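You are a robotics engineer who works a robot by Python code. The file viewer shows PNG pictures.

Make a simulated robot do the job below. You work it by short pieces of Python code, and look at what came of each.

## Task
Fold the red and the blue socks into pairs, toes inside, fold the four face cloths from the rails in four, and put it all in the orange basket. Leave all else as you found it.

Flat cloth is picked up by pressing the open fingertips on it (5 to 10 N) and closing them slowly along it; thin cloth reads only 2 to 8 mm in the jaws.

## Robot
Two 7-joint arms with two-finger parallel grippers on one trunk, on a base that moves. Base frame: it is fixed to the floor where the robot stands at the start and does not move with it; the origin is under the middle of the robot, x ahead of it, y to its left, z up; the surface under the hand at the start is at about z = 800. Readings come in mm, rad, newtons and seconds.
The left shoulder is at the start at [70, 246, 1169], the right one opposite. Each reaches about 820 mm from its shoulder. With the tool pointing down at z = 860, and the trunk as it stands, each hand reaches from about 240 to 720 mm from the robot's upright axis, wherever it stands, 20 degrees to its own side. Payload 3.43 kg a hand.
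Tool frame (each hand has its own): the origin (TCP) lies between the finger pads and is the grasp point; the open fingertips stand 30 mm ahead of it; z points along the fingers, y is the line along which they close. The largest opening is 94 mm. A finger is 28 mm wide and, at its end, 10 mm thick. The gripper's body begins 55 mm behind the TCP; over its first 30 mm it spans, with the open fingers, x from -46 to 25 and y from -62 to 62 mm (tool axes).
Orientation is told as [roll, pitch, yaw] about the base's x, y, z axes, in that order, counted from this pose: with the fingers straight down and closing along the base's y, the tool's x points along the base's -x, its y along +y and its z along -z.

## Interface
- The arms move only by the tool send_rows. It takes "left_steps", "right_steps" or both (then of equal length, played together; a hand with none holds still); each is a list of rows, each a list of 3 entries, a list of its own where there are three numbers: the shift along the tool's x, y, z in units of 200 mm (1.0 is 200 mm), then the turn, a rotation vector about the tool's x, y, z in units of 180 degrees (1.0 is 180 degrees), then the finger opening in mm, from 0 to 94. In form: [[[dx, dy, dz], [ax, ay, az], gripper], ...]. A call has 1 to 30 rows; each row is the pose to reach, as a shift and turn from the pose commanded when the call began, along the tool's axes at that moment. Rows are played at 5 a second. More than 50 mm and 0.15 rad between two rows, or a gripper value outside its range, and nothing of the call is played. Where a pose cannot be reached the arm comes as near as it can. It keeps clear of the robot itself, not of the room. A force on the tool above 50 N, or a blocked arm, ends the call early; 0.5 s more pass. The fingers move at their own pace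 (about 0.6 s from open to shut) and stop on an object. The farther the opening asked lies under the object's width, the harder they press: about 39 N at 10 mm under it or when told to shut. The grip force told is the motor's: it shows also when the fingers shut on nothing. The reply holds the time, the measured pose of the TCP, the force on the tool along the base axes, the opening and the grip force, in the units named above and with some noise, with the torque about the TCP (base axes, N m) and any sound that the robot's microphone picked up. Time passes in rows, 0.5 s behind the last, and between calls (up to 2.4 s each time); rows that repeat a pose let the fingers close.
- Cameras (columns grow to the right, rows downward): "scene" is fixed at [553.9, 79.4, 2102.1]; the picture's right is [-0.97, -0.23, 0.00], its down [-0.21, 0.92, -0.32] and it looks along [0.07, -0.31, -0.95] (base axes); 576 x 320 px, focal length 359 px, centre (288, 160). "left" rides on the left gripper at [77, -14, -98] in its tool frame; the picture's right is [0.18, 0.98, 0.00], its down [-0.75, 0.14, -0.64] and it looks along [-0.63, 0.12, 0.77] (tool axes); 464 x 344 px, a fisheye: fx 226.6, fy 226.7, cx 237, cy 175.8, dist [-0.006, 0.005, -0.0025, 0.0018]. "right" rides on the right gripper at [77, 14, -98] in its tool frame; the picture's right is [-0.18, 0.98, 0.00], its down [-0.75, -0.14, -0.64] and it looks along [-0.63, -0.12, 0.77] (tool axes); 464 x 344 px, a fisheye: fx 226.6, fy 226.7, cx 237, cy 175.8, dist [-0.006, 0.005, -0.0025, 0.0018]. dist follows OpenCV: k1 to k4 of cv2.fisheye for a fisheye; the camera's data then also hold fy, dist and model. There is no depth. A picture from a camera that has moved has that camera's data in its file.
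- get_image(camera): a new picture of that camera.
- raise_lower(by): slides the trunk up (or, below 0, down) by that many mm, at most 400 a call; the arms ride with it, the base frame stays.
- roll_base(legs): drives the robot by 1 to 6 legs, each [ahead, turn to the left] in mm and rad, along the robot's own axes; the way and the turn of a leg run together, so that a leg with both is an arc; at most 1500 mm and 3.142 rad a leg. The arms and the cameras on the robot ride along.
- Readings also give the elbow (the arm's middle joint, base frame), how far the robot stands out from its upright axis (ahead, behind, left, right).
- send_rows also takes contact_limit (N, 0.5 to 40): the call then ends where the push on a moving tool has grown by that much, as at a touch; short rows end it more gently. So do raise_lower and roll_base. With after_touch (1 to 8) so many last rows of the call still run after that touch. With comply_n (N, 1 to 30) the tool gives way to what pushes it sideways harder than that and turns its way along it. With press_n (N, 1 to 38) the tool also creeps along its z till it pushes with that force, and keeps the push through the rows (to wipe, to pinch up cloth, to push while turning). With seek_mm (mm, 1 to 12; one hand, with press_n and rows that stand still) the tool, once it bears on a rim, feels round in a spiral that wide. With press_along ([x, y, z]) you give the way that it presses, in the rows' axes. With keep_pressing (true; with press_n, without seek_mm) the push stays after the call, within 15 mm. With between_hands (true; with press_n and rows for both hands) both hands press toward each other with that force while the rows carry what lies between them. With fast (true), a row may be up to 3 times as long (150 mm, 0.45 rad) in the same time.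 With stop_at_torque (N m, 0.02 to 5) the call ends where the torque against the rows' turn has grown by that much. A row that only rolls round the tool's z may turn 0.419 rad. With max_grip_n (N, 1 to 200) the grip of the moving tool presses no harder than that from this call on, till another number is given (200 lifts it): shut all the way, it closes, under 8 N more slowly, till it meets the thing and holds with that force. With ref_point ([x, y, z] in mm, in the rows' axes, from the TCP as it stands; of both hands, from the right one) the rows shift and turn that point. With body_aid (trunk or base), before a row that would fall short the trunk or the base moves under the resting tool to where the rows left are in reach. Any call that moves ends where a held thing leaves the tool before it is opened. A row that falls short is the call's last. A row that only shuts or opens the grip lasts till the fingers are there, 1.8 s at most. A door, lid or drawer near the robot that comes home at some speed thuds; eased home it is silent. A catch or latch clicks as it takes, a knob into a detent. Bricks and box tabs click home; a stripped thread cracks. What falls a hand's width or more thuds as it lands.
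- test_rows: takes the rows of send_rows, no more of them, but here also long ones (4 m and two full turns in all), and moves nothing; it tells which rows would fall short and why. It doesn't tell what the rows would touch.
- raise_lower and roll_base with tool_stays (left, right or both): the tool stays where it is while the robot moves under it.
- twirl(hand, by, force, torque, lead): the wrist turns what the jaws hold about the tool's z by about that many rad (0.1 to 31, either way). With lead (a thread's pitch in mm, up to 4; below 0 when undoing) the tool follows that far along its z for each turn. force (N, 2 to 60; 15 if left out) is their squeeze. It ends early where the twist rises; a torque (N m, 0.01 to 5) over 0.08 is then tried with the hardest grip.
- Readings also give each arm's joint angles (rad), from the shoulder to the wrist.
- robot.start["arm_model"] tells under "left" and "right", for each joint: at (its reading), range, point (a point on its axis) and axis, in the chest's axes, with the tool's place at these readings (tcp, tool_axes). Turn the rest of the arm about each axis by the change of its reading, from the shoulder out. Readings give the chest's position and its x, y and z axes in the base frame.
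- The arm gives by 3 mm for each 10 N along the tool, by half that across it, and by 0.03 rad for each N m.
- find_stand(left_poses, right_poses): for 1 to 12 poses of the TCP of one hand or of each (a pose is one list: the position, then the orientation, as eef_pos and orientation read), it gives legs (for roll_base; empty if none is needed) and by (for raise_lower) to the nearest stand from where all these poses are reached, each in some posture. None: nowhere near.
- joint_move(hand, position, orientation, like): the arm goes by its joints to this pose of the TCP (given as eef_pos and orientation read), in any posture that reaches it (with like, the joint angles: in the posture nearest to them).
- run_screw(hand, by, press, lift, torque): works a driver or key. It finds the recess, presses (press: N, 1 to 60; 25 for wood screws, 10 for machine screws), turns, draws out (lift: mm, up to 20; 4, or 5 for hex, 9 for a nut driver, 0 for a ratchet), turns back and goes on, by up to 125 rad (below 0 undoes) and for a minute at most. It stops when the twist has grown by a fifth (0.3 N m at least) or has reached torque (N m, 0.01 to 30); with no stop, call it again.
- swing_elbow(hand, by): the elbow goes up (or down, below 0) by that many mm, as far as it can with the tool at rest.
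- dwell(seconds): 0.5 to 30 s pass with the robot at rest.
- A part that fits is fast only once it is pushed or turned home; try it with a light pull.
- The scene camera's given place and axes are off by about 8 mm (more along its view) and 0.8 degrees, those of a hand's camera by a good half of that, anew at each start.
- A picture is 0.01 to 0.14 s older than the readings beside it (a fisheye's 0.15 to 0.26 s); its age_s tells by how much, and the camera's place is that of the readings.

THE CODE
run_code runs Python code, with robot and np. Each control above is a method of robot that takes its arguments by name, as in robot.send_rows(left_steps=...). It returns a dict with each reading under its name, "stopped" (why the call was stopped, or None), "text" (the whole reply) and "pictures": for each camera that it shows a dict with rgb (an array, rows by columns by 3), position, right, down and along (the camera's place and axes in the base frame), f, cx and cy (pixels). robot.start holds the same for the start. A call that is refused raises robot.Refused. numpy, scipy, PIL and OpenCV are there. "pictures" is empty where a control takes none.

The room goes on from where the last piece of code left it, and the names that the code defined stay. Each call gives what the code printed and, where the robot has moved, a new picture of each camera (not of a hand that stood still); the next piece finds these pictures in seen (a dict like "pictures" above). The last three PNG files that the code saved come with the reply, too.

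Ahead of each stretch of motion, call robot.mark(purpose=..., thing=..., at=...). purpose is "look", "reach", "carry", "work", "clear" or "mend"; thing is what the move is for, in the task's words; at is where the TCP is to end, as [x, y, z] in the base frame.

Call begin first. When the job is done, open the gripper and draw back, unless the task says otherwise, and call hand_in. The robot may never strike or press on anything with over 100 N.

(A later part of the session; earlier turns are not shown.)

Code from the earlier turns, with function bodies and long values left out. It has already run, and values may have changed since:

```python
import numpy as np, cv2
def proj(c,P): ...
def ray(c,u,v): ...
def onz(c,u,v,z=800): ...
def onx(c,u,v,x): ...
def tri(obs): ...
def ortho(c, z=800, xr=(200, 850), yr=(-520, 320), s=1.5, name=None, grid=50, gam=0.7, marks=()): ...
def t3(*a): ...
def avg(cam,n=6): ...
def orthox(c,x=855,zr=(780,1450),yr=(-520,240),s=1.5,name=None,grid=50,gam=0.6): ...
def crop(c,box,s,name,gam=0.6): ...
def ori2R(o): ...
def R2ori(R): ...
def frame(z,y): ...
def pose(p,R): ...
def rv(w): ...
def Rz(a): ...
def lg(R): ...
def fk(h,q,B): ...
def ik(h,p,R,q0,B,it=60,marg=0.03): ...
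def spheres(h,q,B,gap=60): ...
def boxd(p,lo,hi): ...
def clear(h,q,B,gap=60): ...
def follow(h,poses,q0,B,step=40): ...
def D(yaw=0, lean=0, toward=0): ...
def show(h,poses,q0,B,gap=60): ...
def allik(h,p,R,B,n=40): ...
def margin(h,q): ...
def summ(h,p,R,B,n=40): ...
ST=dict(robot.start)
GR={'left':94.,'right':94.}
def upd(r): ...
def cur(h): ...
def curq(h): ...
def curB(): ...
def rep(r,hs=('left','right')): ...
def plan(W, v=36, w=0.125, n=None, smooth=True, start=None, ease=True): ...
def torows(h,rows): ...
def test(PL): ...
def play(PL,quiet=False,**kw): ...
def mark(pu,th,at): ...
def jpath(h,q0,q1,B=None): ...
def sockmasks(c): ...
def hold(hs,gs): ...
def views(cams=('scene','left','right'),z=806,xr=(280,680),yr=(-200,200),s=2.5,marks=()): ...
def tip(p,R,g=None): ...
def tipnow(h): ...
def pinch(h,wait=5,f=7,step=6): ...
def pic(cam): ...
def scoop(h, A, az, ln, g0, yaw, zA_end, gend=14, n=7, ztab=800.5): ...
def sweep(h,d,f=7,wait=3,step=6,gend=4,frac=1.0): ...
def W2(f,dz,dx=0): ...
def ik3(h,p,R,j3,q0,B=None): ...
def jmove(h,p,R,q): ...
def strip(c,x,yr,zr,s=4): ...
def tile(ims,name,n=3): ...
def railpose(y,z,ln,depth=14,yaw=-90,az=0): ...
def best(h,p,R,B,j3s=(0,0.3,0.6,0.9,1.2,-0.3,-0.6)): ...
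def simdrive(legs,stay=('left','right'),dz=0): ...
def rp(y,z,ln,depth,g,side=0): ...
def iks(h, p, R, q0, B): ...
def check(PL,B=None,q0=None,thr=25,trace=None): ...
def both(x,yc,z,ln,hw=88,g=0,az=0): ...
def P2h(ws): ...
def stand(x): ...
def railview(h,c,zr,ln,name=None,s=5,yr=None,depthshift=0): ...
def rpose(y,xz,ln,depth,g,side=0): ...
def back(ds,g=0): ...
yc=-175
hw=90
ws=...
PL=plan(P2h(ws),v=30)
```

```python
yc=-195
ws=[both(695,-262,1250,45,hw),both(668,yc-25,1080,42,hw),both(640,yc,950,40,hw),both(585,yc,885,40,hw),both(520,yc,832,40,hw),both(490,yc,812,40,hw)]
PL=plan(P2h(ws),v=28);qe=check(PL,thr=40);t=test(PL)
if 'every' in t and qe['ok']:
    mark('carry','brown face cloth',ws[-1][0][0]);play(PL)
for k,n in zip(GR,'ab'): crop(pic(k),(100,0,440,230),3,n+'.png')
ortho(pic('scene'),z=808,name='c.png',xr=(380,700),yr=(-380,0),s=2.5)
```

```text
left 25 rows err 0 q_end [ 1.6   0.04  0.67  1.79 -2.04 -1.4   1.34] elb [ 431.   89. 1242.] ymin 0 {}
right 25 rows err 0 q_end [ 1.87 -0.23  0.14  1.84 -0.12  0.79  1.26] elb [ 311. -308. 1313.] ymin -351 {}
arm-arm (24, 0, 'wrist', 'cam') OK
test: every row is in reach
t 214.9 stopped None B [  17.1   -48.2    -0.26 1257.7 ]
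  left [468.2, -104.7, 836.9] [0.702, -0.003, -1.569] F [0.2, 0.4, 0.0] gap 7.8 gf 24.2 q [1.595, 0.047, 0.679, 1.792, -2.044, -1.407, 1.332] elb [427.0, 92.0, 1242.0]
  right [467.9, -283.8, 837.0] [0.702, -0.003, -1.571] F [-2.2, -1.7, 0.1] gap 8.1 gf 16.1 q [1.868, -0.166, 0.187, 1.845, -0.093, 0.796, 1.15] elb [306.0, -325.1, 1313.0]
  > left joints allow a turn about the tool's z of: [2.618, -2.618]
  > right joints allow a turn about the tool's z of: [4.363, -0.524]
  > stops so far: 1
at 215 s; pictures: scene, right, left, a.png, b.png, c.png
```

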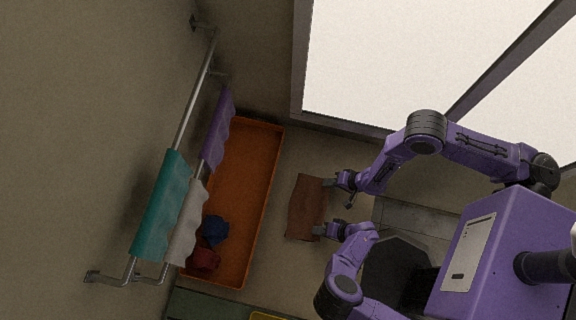

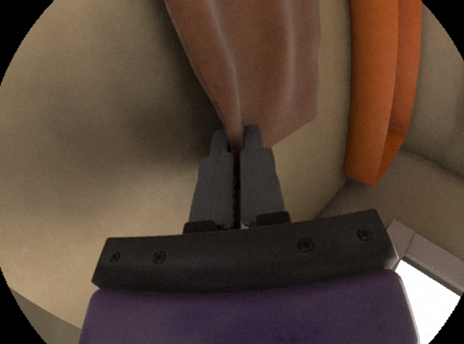

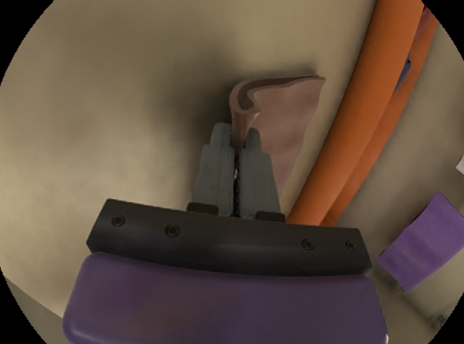

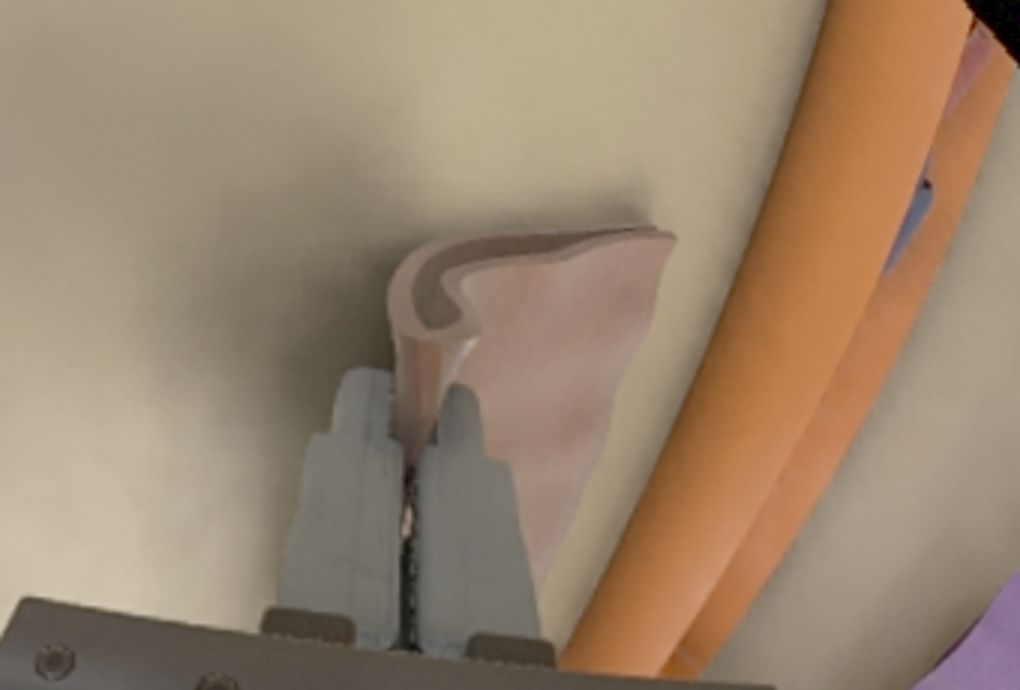

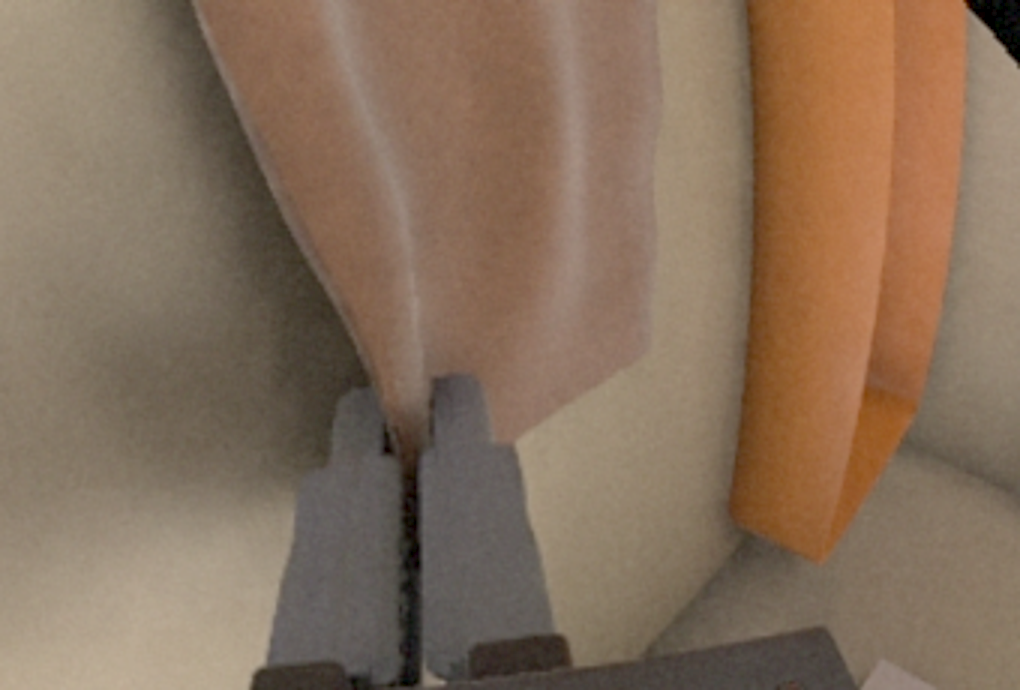

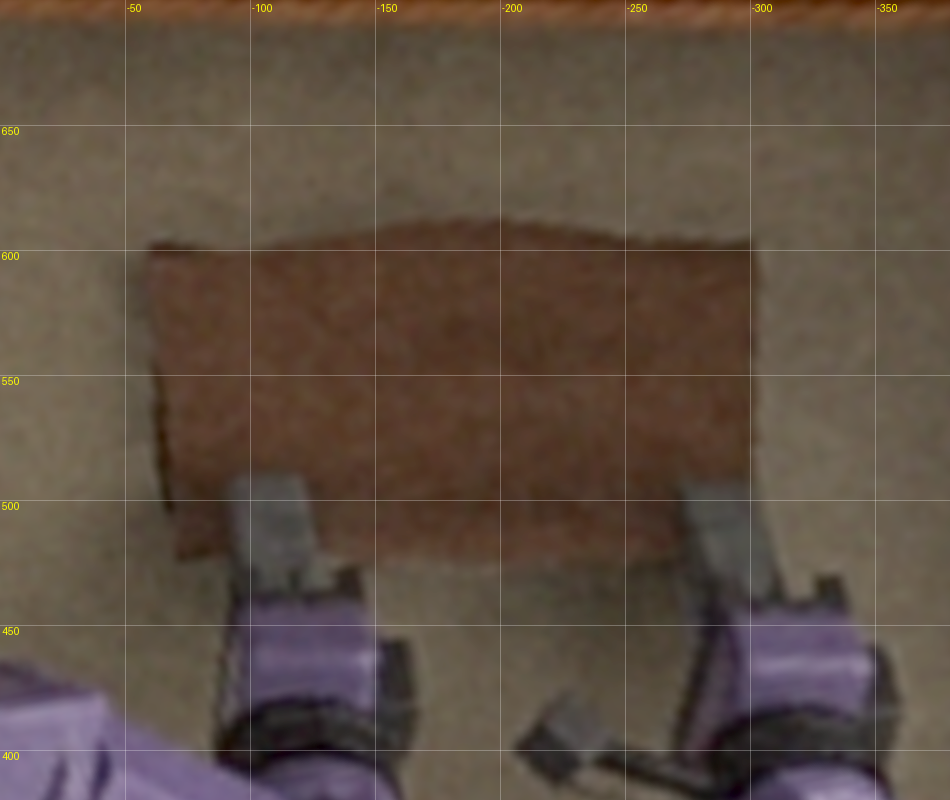

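```python
yc=-125
PL=plan(P2h([both(472,-150,816,40,hw),both(452,yc,812,40,hw)]),v=16);qe=check(PL);t=test(PL)
def release2(up=(1,4)):
    P1={h:[tip(tipnow(h)+[0,0,up[0]],cur(h)[1],16),tip(tipnow(h)+[-1,0,up[1]],cur(h)[1],22)] for h in GR};return P1
if 'every' in t and qe['ok']:
    mark('carry','brown face cloth',both(452,yc,812,40,hw)[0][0]);play(PL,quiet=True)
    P1=release2();tl,tr=tipnow('left'),tipnow('right');R=D(-90,40)
    P2=plan({'left':[tip(tl+[-38,0,14],R,24),tip((440,-80,895),D(-65,22,10),34),tip((480,-190,880),D(-10,6,90),38)],
             'right':[tip(tr+[-38,0,14],R,24),tip((440,-310,900),D(-70,30,-10),34),tip((480,-385,960),D(-45,22,-20),40)]},start={h:P1[h][-1] for h in GR},v=26,w=.13)
    PL={h:P1[h]+P2[h] for h in GR};qe=check(PL,thr=40,trace='right');t=test(PL)
```

```text
left 7 rows err 0 q_end [ 1.62  0.16  0.58  2.03 -2.16 -1.5   1.52] elb [ 435.  126. 1248.] ymin 0 {}
right 7 rows err 0 q_end [ 1.84 -0.23  0.33  1.91  0.07  0.95  0.96] elb [ 309. -301. 1305.] ymin -322 {}
arm-arm (26, 0, 'wrist', 'cam') OK
test: every row is in reach
left 18 rows err 0 q_end [ 1.6   0.03  1.05  1.31 -1.   -1.4   1.71] elb [ 424.   81. 1251.] ymin 0 {}
    0 [ 433. -215.  836.] [ 1.82 -0.17  0.36  1.91  0.05  0.97  0.9 ] [ 309. -318. 1301.] 0
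    2 [ 421. -215.  841.] [ 1.84 -0.18  0.37  1.96  0.04  1.01  0.9 ] [ 308. -317. 1306.] 0
    4 [ 396. -219.  857.] [ 1.92 -0.19  0.37  2.08  0.07  1.03  0.87] [ 304. -311. 1328.] 0
    6 [ 409. -260.  891.] [ 2.1  -0.14  0.32  2.14  0.16  0.79  0.77] [ 286. -322. 1376.] 0
    8 [ 424. -304.  924.] [ 2.25 -0.14  0.24  2.15  0.24  0.53  0.68] [ 265. -320. 1416.] 0
    10 [ 436. -329.  944.] [ 2.33 -0.14  0.17  2.12  0.25  0.35  0.64] [ 253. -319. 1434.] 0
    12 [ 447. -351.  963.] [ 2.39 -0.14  0.12  2.09  0.24  0.19  0.6 ] [ 243. -317. 1446.] 0
    14 [ 458. -369.  978.] [ 2.41 -0.15  0.07  2.04  0.22  0.05  0.57] [ 238. -313. 1452.] 0
    16 [ 468. -380.  987.] [ 2.42 -0.17  0.04  1.98  0.2  -0.06  0.55] [ 238. -308. 1453.] 0
right 18 rows err 0 q_end [ 2.42 -0.18  0.04  1.97  0.19 -0.08  0.54] elb [ 238. -307. 1452.] ymin -325 {'frame': (28, 'body')}
arm-arm (25, 4, 'wrist', 'cam') OK
test: every row is in reach
at 217 s; pictures: scene, right, left
```

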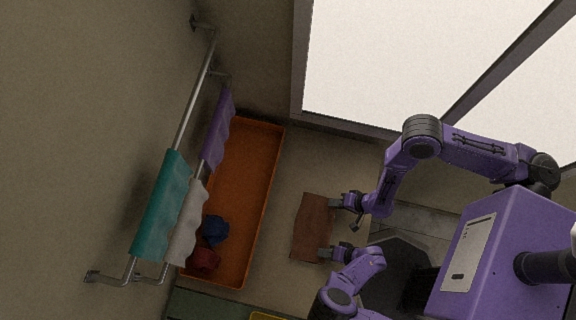

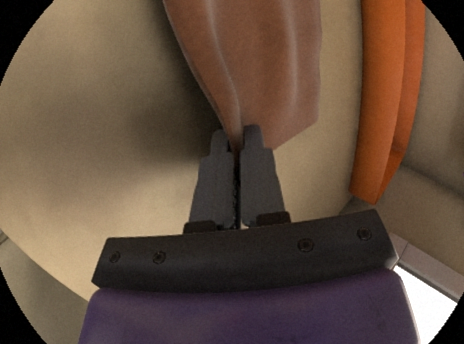

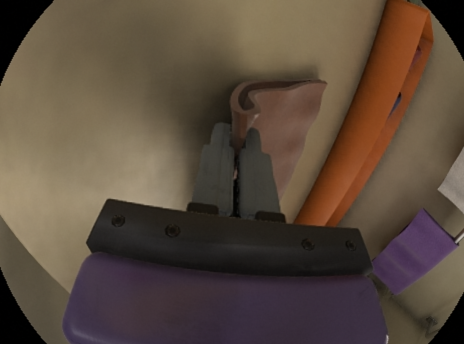

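```python
P2=plan({'left':[tip(tl+[-38,0,14],R,24),tip((440,-80,895),D(-65,22,10),34),tip((480,-190,880),D(-5,6,90),38)],
         'right':[tip(tr+[-38,0,14],R,24),tip((440,-310,900),D(-70,28,-10),34),tip((480,-380,940),D(-35,10,-20),40)]},start={h:P1[h][-1] for h in GR},v=26,w=.13)
PL={h:P1[h]+P2[h] for h in GR};qe=check(PL,thr=40);t=test(PL)
if 'every' in t and qe['ok']:
    mark('clear','brown face cloth',(480,-193,910));play(PL)
c=pic('left');crop(c,(100,0,464,230),3,'a.png');ortho(c,z=806,name='b.png',xr=(380,640),yr=(-300,40),s=3);ortho(pic('scene'),z=806,name='c.png',xr=(380,640),yr=(-300,40),s=3)
```

```text
left 19 rows err 0 q_end [ 1.6   0.03  1.05  1.3  -1.   -1.4   1.8 ] elb [ 424.   80. 1252.] ymin 0 {}
right 19 rows err 0 q_end [ 2.32 -0.14  0.04  1.78  0.18 -0.41  0.52] elb [ 255. -324. 1431.] ymin -326 {'frame': (25, 'body')}
arm-arm (25, 4, 'wrist', 'cam') OK
test: every row is in reach
t 221.3 stopped None B [  16.9   -47.9    -0.26 1257.1 ]
  left [479.3, -192.6, 910.4] [0.101, 0.014, -0.089] F [0.1, -0.3, 0.6] gap 37.8 gf 0.0 q [1.616, 0.028, 1.035, 1.309, -0.983, -1.386, 1.784] elb [424.0, 80.0, 1255.0]
  right [474.8, -377.5, 969.7] [0.038, -0.169, -0.616] F [-0.4, -0.9, -0.9] gap 38.8 gf 0.0 q [2.32, -0.168, 0.024, 1.784, 0.244, -0.421, 0.482] elb [255.0, -316.0, 1430.0]
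  > left joints allow a turn about the tool's z of: [4.887, -1.571]
  > right joints allow a turn about the tool's z of: [1.047, -4.712]
  > stops so far: 1
at 221 s; pictures: scene, right, left, a.png, b.png, c.png
```

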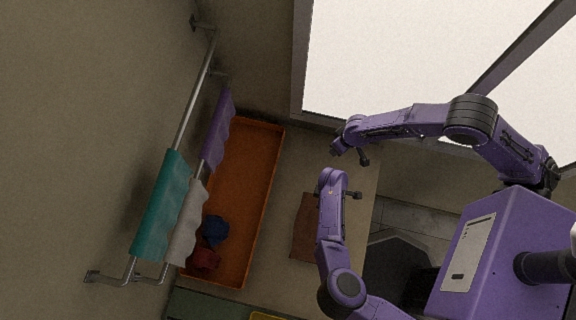

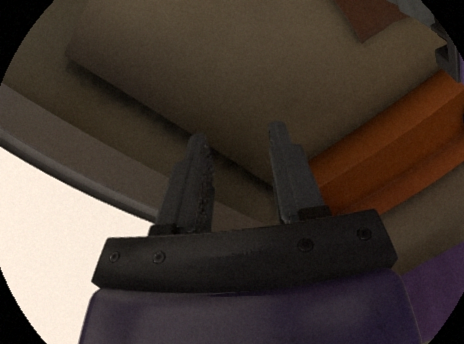

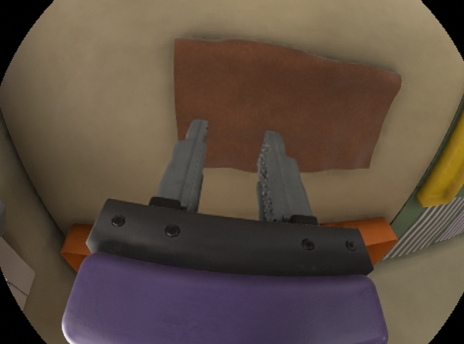

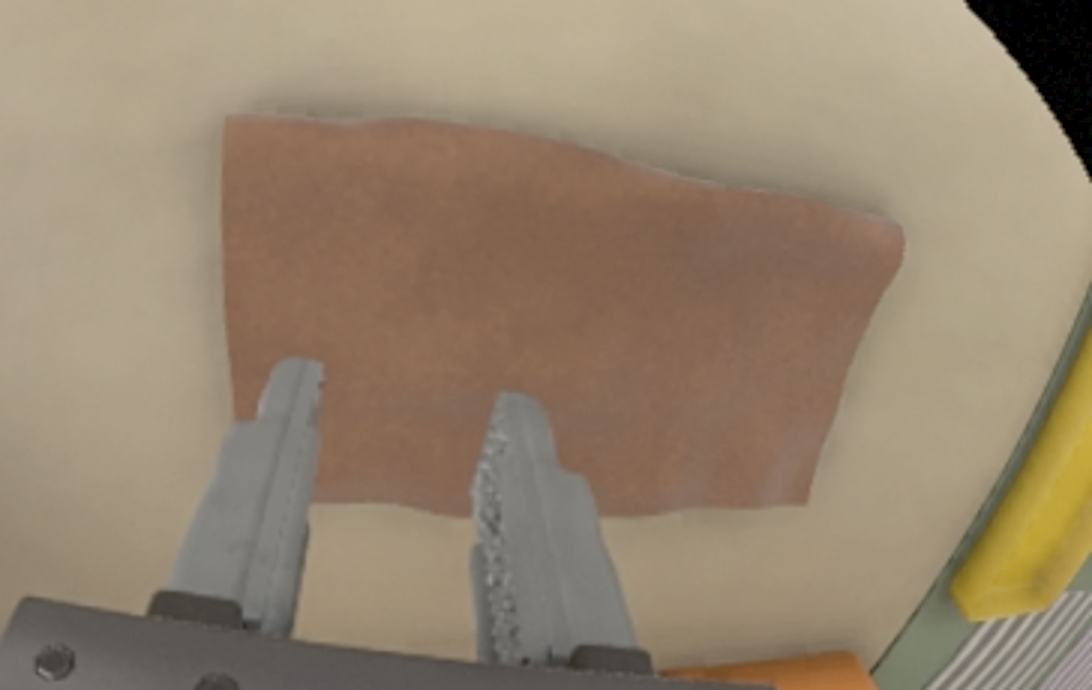

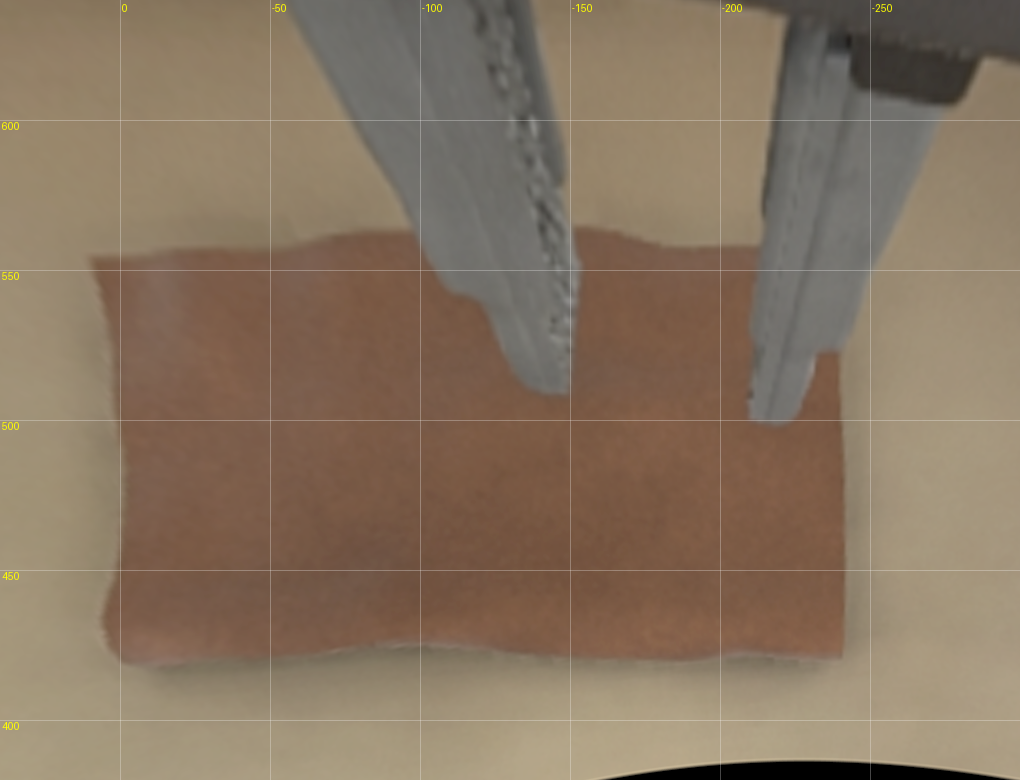

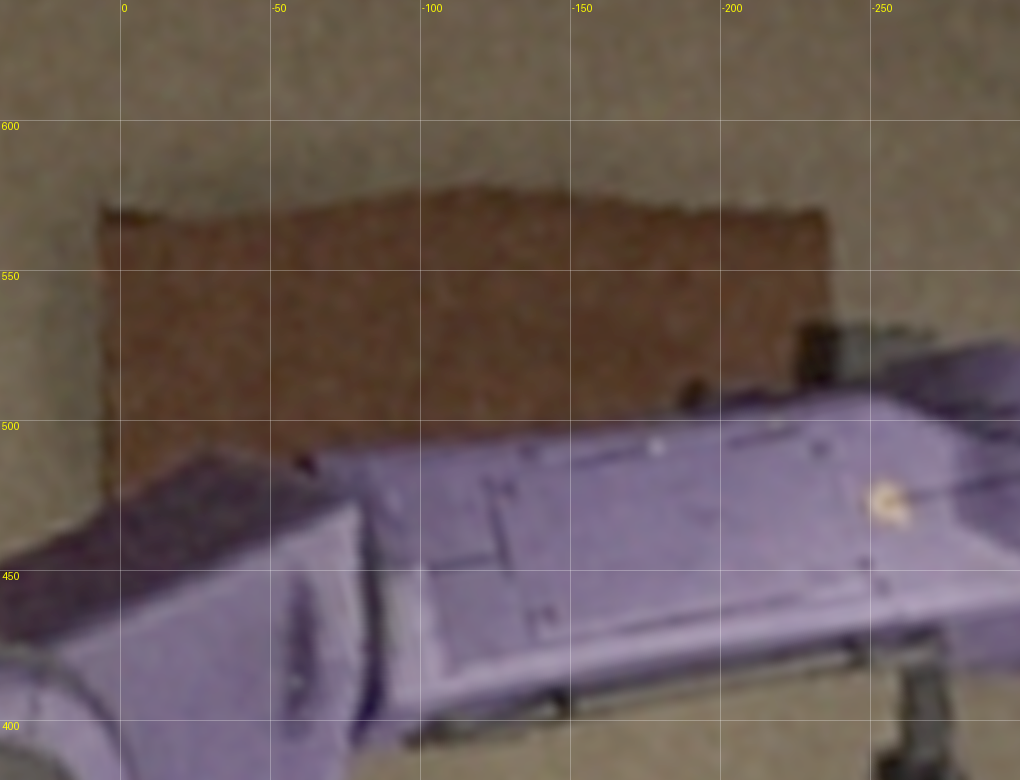

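```python
R=D(0,9,90)
PL=plan({'left':[tip((492,-224,828),R,37),tip((492,-225,808),R,37)]},v=20);check(PL);t=test(PL)
if 'every' in t:
    mark('reach','brown face cloth',(492,-213,835));play(PL,quiet=True)
    r=sweep('left',(0,1,0),wait=5)
    crop(pic('left'),(130,0,380,200),4,'a.png')
    t0=tipnow('left')
    PL=plan({'left':[tip(t0+[0,2,15],R,0),tip((492,-178,860),D(0),0)]},v=18)
    mark('work','brown face cloth',(492,-12,840));play(PL)
    crop(pic('left'),(100,0,420,220),3,'b.png')
```

```text
left 6 rows err 0 q_end [ 1.36 -0.23  1.    0.79 -0.98 -1.43  1.72] elb [ 382.   15. 1184.] ymin 0 {}
arm-arm (0, 4, 'fore', 'body') OK
test: every row is in reach
touch [ 492.69 -224.39  804.39] [0.4, -0.2, 5.8]
t 226.1 stopped None B [  16.4   -48.2    -0.26 1258.8 ]
  left [492.3, -213.5, 834.6] [0.157, -0.003, 0.0] F [-0.9, -2.0, 6.0] gap 11.5 gf 39.4 q [1.391, -0.178, 0.967, 0.892, -0.99, -1.384, 1.733] elb [392.0, 29.0, 1192.0]
  > left joints allow a turn about the tool's z of: [4.712, -1.396]
  > stops so far: 1
tip [ 492.39 -208.81  804.97]
t 227.8 stopped None B [  17.1   -48.3    -0.26 1258.6 ]
  left [491.8, -176.9, 887.9] [0.0, 0.004, 0.005] F [0.1, -0.4, -0.2] gap 11.5 gf 38.7 q [1.593, 0.117, 0.998, 1.367, -1.082, -1.197, 1.791] elb [431.0, 106.0, 1249.0]
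  > left joints allow a turn about the tool's z of: [4.887, -1.745]
  > stops so far: 1
at 228 s; pictures: scene, left, a.png, b.png
```

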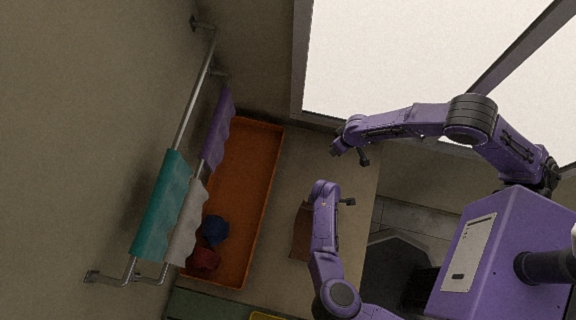

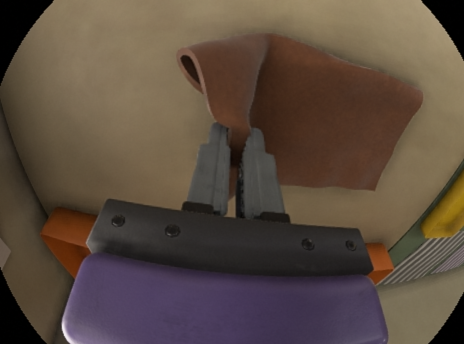

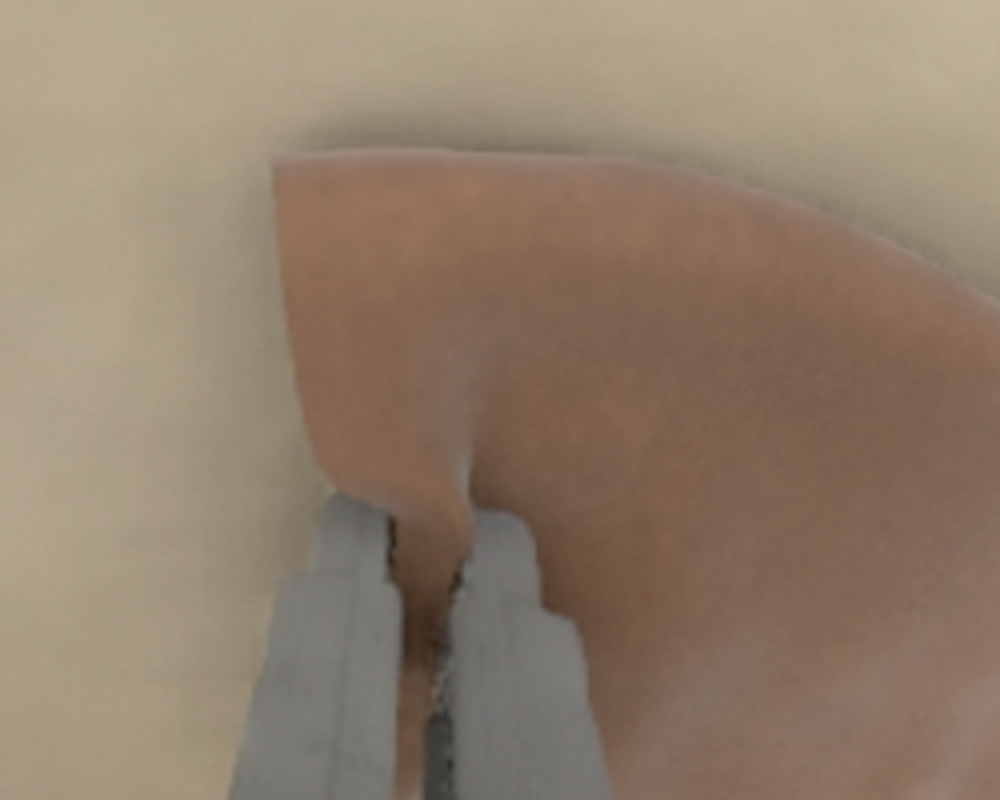

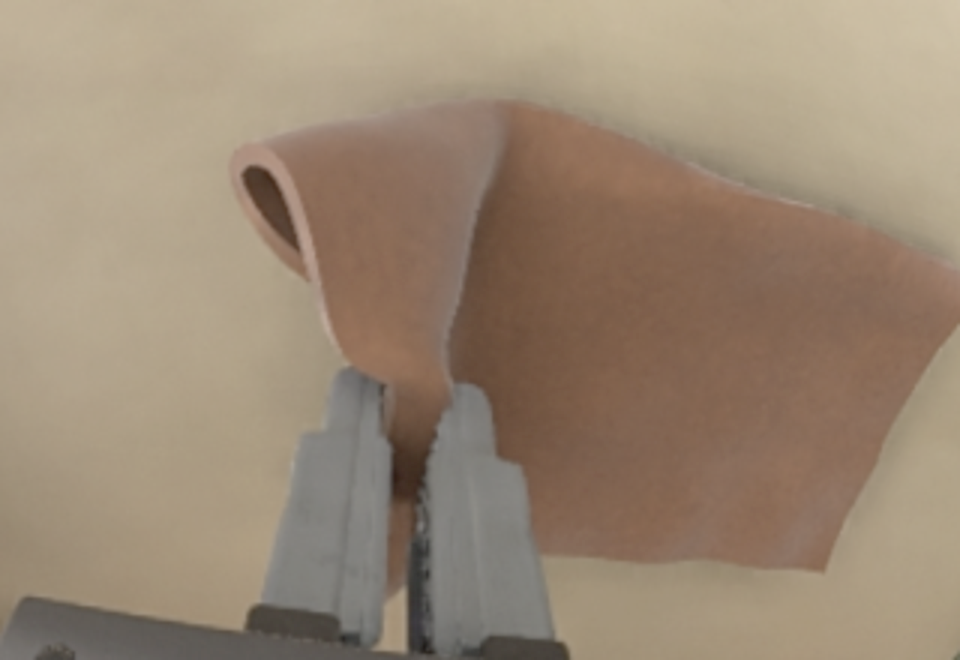

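```python
Re=D(0,48,-90)
PL=plan({'left':[tip((492,-130,882),D(0,18,-90),0),tip((492,-75,868),D(0,38,-90),0),tip((492,-38,836),Re,0)]},v=18,w=.1);check(PL);t=test(PL)
if 'every' in t:
    mark('work','brown face cloth',(492,-12,840));play(PL)
    c=pic('left');crop(c,(60,0,400,240),3,'a.png');ortho(pic('scene'),z=812,name='c.png',xr=(380,640),yr=(-300,40),s=3)
```

```text
left 12 rows err 0 q_end [ 1.08  1.05  1.35  1.77 -0.88 -0.45  0.42] elb [ 350.  363. 1173.] ymin 0 {}
arm-arm (90, 0, 'cam', 'cam') OK
test: every row is in reach
t 230.7 stopped None B [  17.    -48.2    -0.26 1258.9 ]
  left [493.3, -15.0, 856.4] [-0.838, -0.005, -0.003] F [0.1, 1.8, -2.2] gap 11.5 gf 38.8 q [1.079, 1.051, 1.351, 1.765, -0.876, -0.45, 0.405] elb [350.0, 363.0, 1173.0]
  > left joints allow a turn about the tool's z of: [3.665, -4.189]
  > stops so far: 1
at 231 s; pictures: scene, left, a.png, c.png
```

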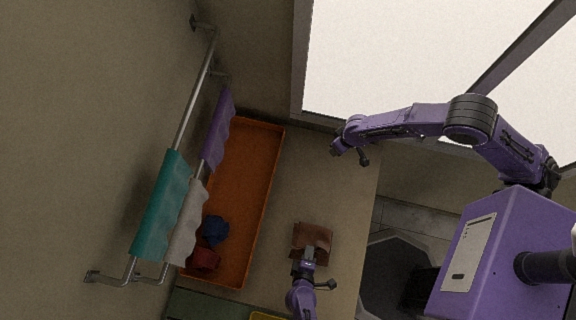

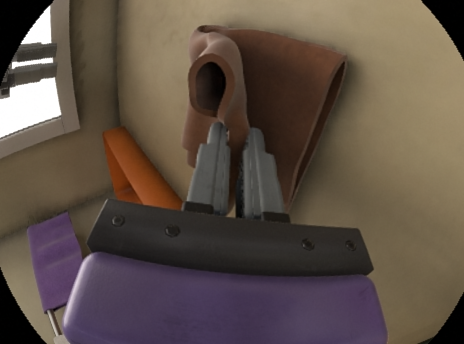

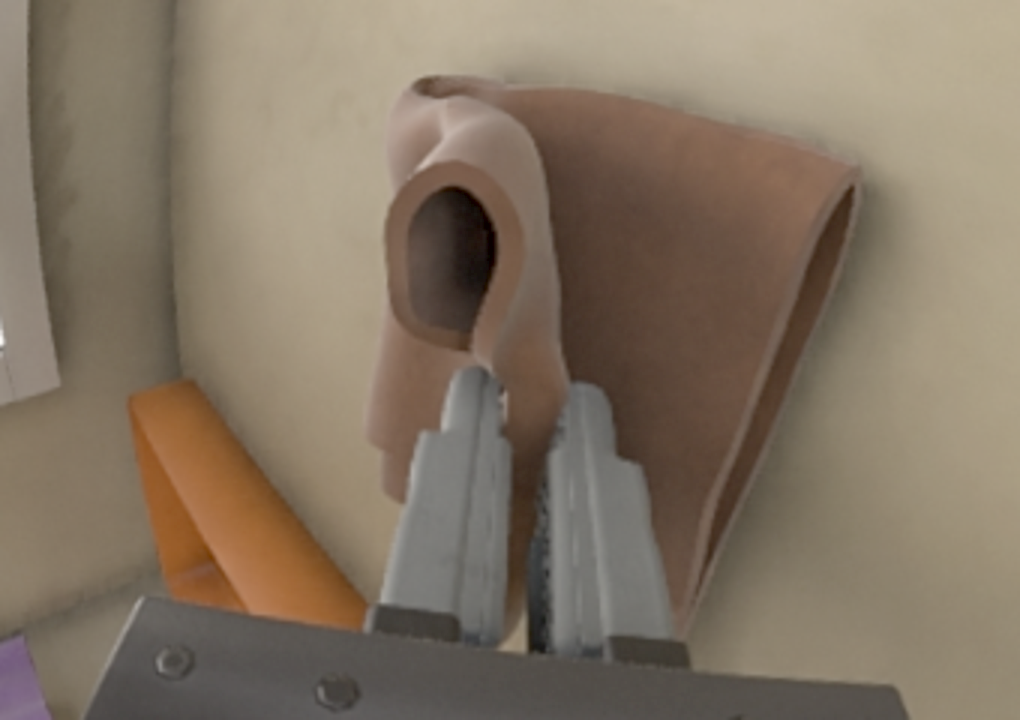

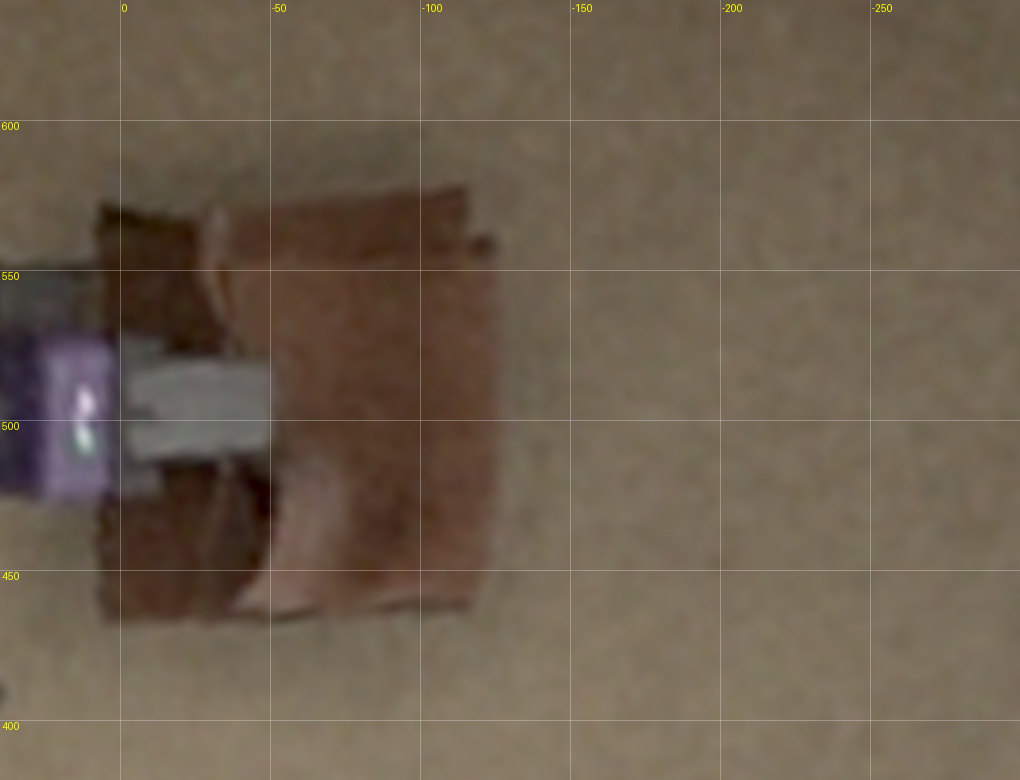

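```python
Re=D(0,50,-90);z=Re[:,2];t0=np.array([492,-29,824.])
P1=plan({'left':[tip(t0,Re,0)]},n=3,ease=False);P1['left']+=[tip(t0+[0,0,3],Re,20),tip(t0+[0,2,6],Re,26)]
P2=plan({'left':[tip(t0+[0,34,12],Re,28),tip((492,30,890),D(0,35,-90),36)]},start={'left':P1['left'][-1]},v=18,w=.1)
PL={'left':P1['left']+P2['left']};check(PL);t=test(PL)
if 'every' in t:
    mark('clear','brown face cloth',(492,47,915));play(PL)
    c=pic('left');crop(c,(60,0,340,210),4,'a.png');ortho(pic('scene'),z=812,name='c.png',xr=(380,640),yr=(-200,80),s=3.5)
```

```text
left 12 rows err 0 q_end [ 1.35  1.26  1.25  1.98 -1.19 -0.73  0.92] elb [ 323.  402. 1225.] ymin 0 {}
arm-arm (310, 0, 'body', 'cam') OK
test: every row is in reach
t 233.7 stopped None B [  17.    -48.     -0.26 1257.7 ]
  left [492.4, 47.6, 914.9] [-0.604, 0.003, -0.002] F [0.0, 1.4, -2.1] gap 36.6 gf 0.1 q [1.332, 1.264, 1.276, 1.984, -1.19, -0.75, 0.935] elb [322.0, 402.0, 1222.0]
  > left joints allow a turn about the tool's z of: [4.014, -2.094]
  > stops so far: 1
at 234 s; pictures: scene, left, a.png, c.png
```

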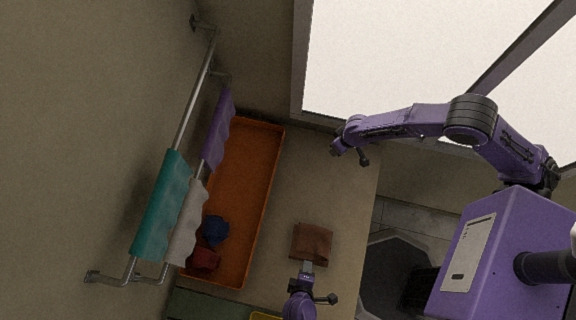

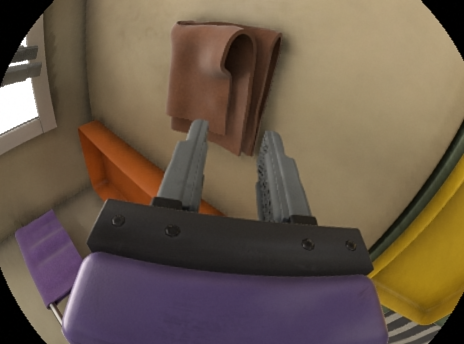

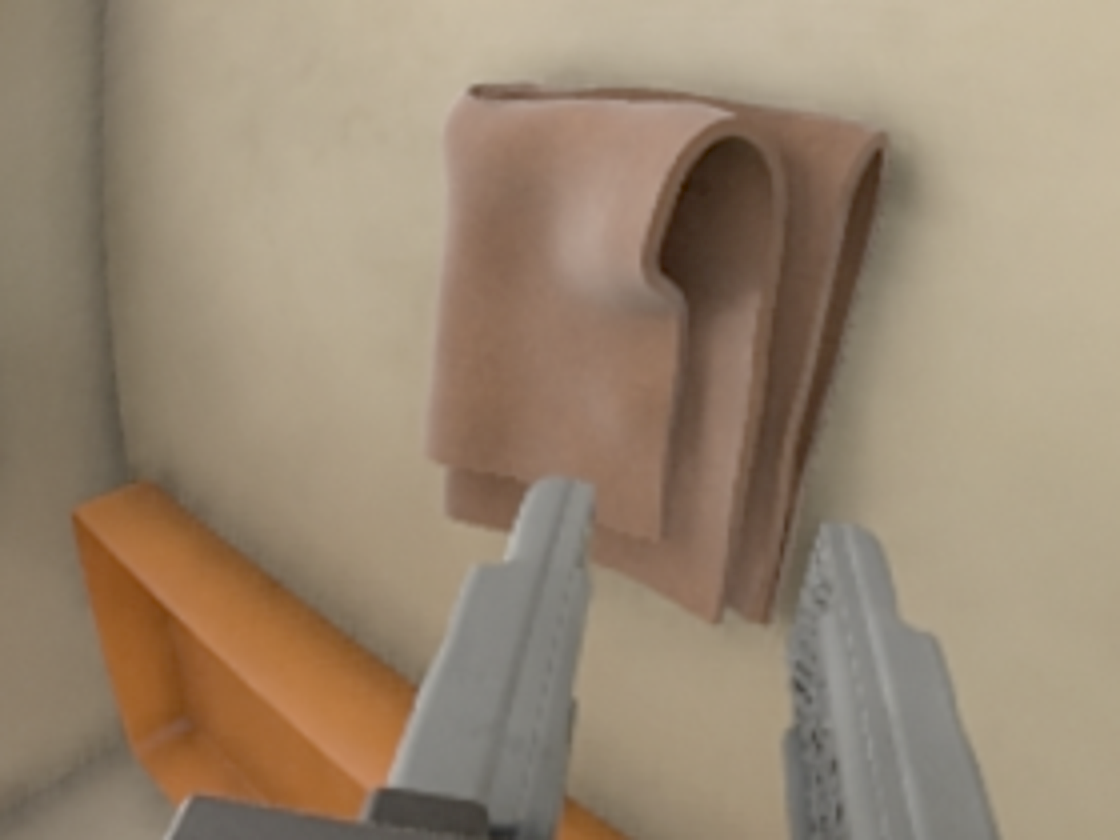

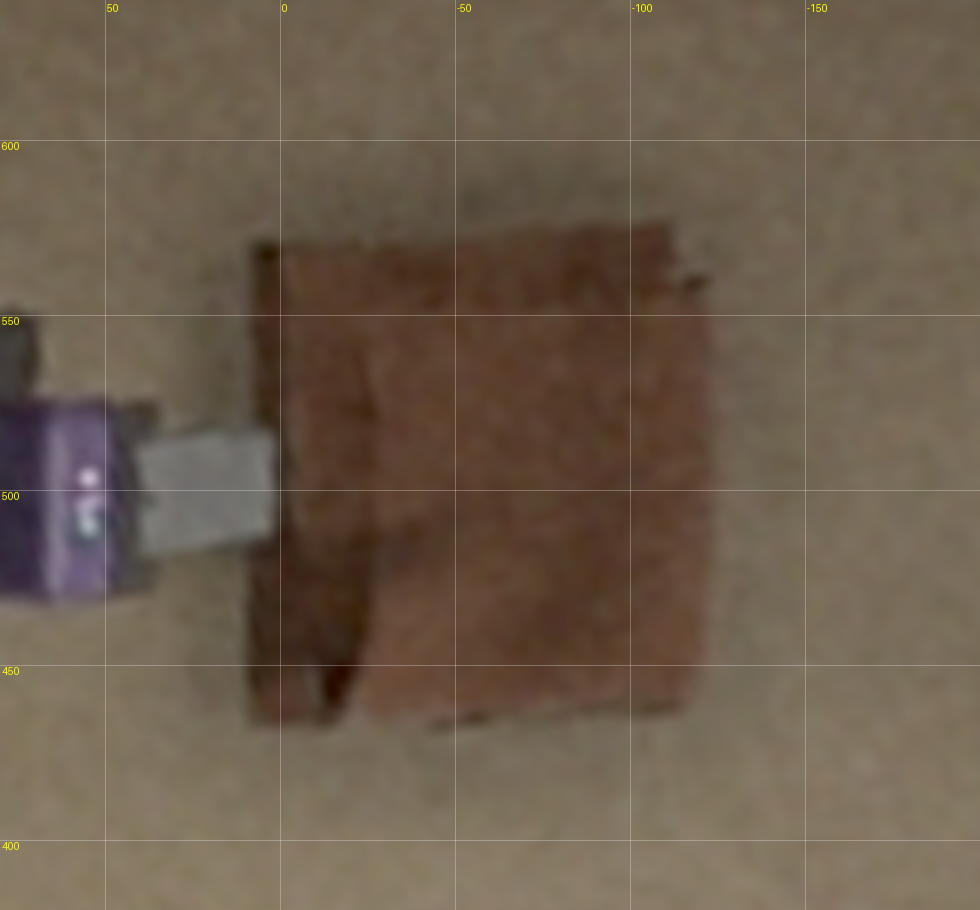

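```python
C1=dict(seen)
R,c0,rows=scoop('right',(490,-84),90,20,50,0,811,gend=20,n=6)
print(c0)
PL=plan({'right':[tip((488,-220,880),D(-10,16,80),50),tip(c0+[0,-3,28],R,50),tip(c0+[0,0,1],R,50)],'left':[((505,70,990),D(-35,25,-50),40),((520,70,1040),D(-60,25,-20),46),((525,70,1050),D(-65,25,-15),50)]},v=26)
qe=check(PL,thr=40,trace='right');t=test(PL)
if 'every' in t and qe['ok']:
    mark('reach','brown face cloth',rows[-1][0]);play(PL)
    c=pic('right');crop(c,(100,0,400,210),4,'a.png');ortho(c,z=812,name='b.png',xr=(380,640),yr=(-200,80),s=3.5)
```

```text
[ 490.   -107.49  812.47]
    0 [ 476. -370.  967.] [ 2.31 -0.16  0.04  1.78  0.24 -0.42  0.47] [ 257. -317. 1428.] 0
    2 [ 480. -328.  949.] [ 2.25 -0.12  0.13  1.73  0.22 -0.43  0.39] [ 265. -329. 1415.] 0
    4 [ 483. -283.  931.] [ 2.16 -0.09  0.22  1.67  0.19 -0.46  0.32] [ 276. -338. 1395.] 0
    6 [ 486. -238.  913.] [ 2.06 -0.07  0.31  1.58  0.18 -0.52  0.24] [ 287. -343. 1369.] 0
    8 [ 488. -186.  897.] [ 1.98 -0.14  0.37  1.5   0.17 -0.53  0.23] [ 298. -324. 1347.] 0
    10 [ 490. -135.  882.] [ 1.9  -0.23  0.41  1.4   0.16 -0.55  0.25] [ 305. -300. 1324.] 0
    12 [ 490. -118.  851.] [ 1.78 -0.25  0.42  1.29  0.12 -0.55  0.23] [ 310. -294. 1290.] 0
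right 14 rows err 0 q_end [ 1.75 -0.25  0.42  1.26  0.1  -0.55  0.23] elb [ 311. -294. 1282.] ymin -343 {'frame': (33, 'body')}
left 14 rows err 0 q_end [ 1.66  1.27  1.36  2.3  -1.6  -1.48  0.67] elb [ 327.  402. 1262.] ymin 0 {}
arm-arm (137, 11, 'finger', 'body') OK
test: every row is in reach
t 236.9 stopped None B [  17.3   -48.     -0.26 1257.7 ]
  right [489.2, -116.6, 842.8] [0.353, -0.002, 0.0] F [1.0, -0.2, -0.2] gap 50.8 gf 0.1 q [1.766, -0.265, 0.403, 1.274, 0.15, -0.543, 0.201] elb [311.0, -291.0, 1285.0]
  left [524.5, 69.8, 1049.9] [0.344, -0.281, -1.18] F [-0.5, 0.4, -0.8] gap 49.0 gf 0.0 q [1.651, 1.274, 1.367, 2.304, -1.606, -1.477, 0.675] elb [326.0, 402.0, 1261.0]
  > left joints allow a turn about the tool's z of: [3.665, -2.269]
  > right joints allow a turn about the tool's z of: [1.222, -4.014]
  > stops so far: 1
at 237 s; pictures: scene, right, left, a.png, b.png
```

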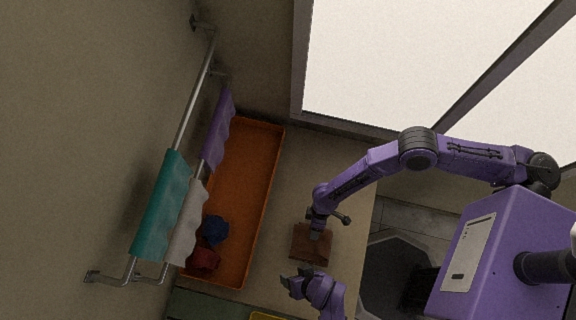

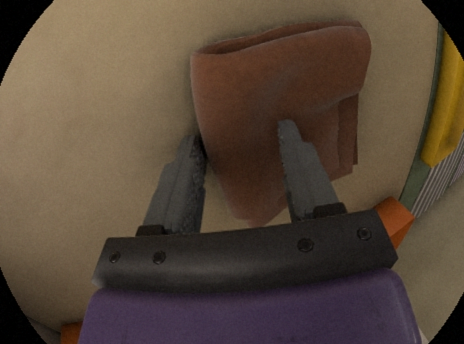

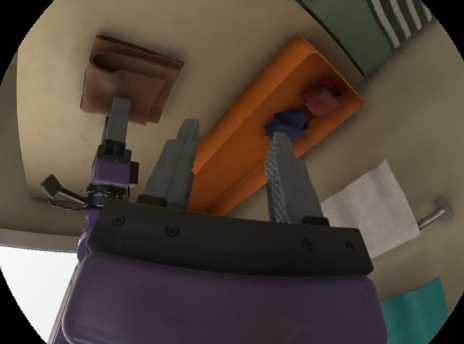

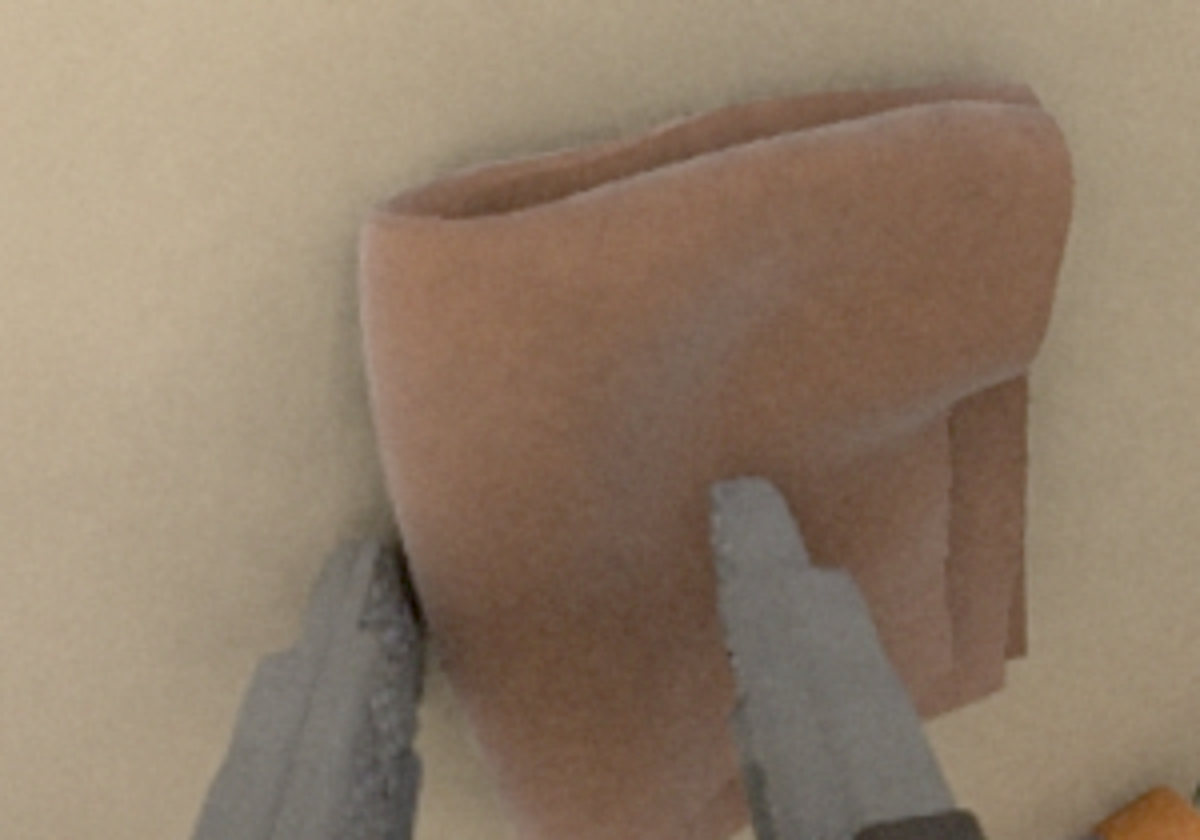

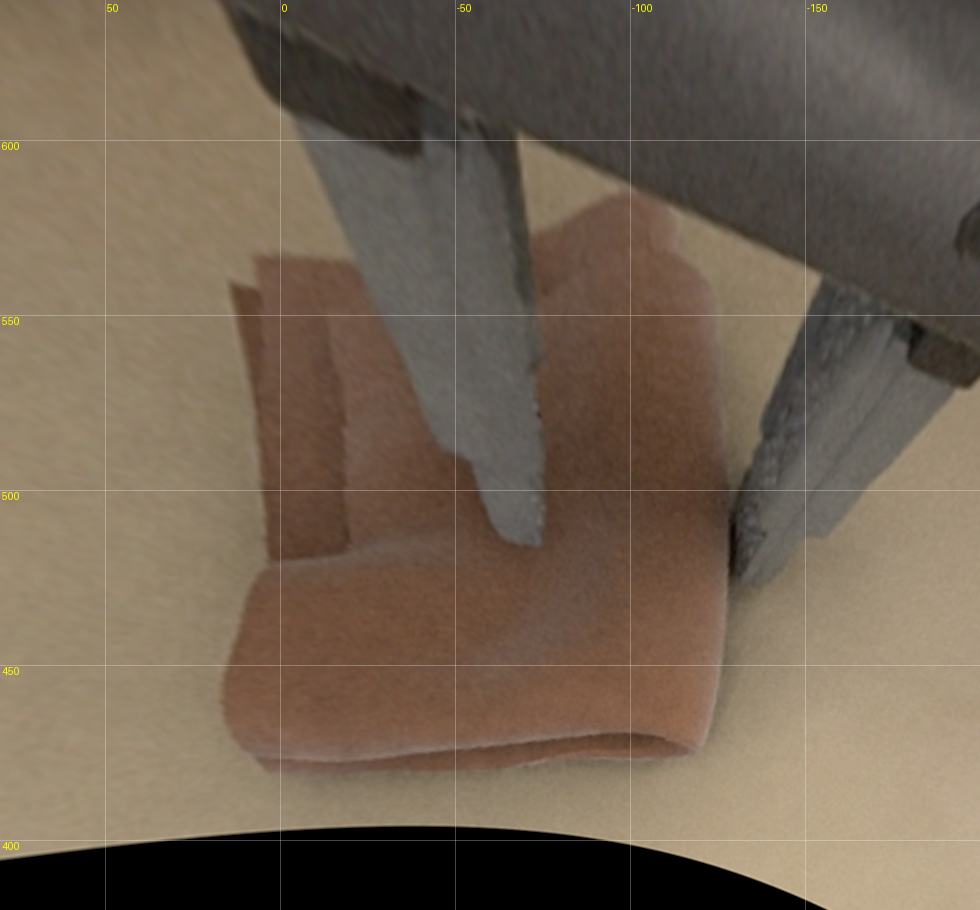

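```python
r=play({'right':rows})
crop(pic('right'),(100,0,400,210),4,'a.png')
t0=tipnow('right')
if ST['right_finger_gap']>8 and not r['stopped']:
    PL=plan({'right':[tip(t0+[0,3,30],R,0),tip((500,-100,930),D(-10,20,80),0),tip((520,-170,985),D(-55,24,35),0),tip((540,-270,995),D(-90,30,0),0)]},v=26)
    qe=check(PL,thr=40);t=test(PL)
    if 'every' in t and qe['ok']:
        mark('carry','brown face cloth',(735,-360,845));play(PL)
        crop(pic('right'),(60,0,400,230),3,'b.png');crop(pic('left'),(0,0,300,250),3,'c.png')
```

```text
t 239.8 stopped None B [  15.7   -48.2    -0.26 1257.7 ]
  right [490.3, -105.2, 839.6] [0.351, -0.005, 0.004] F [-0.6, -2.3, 8.6] gap 9.6 gf 39.1 q [1.745, -0.297, 0.4, 1.232, 0.154, -0.553, 0.22] elb [311.0, -282.0, 1278.0]
  > right joints allow a turn about the tool's z of: [0.873, -4.014]
  > stops so far: 1
right 18 rows err 0 q_end [ 2.47 -0.28  0.23  1.88  0.56 -0.03  1.15] elb [ 231. -270. 1456.] ymin -293 {}
arm-arm (99, 5, 'body', 'body') OK
test: every row is in reach
t 244.6 stopped None B [  17.1   -48.1    -0.26 1257.5 ]
  right [525.3, -269.1, 1017.3] [0.517, -0.005, -1.571] F [-1.5, -0.7, -0.1] gap 8.7 gf 36.5 q [2.461, -0.283, 0.234, 1.876, 0.119, -0.028, 1.581] elb [233.0, -270.0, 1454.0]
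  > right joints allow a turn about the tool's z of: [0.175, -6.109]
  > stops so far: 1
at 245 s; pictures: scene, right, a.png, b.png, c.png
```

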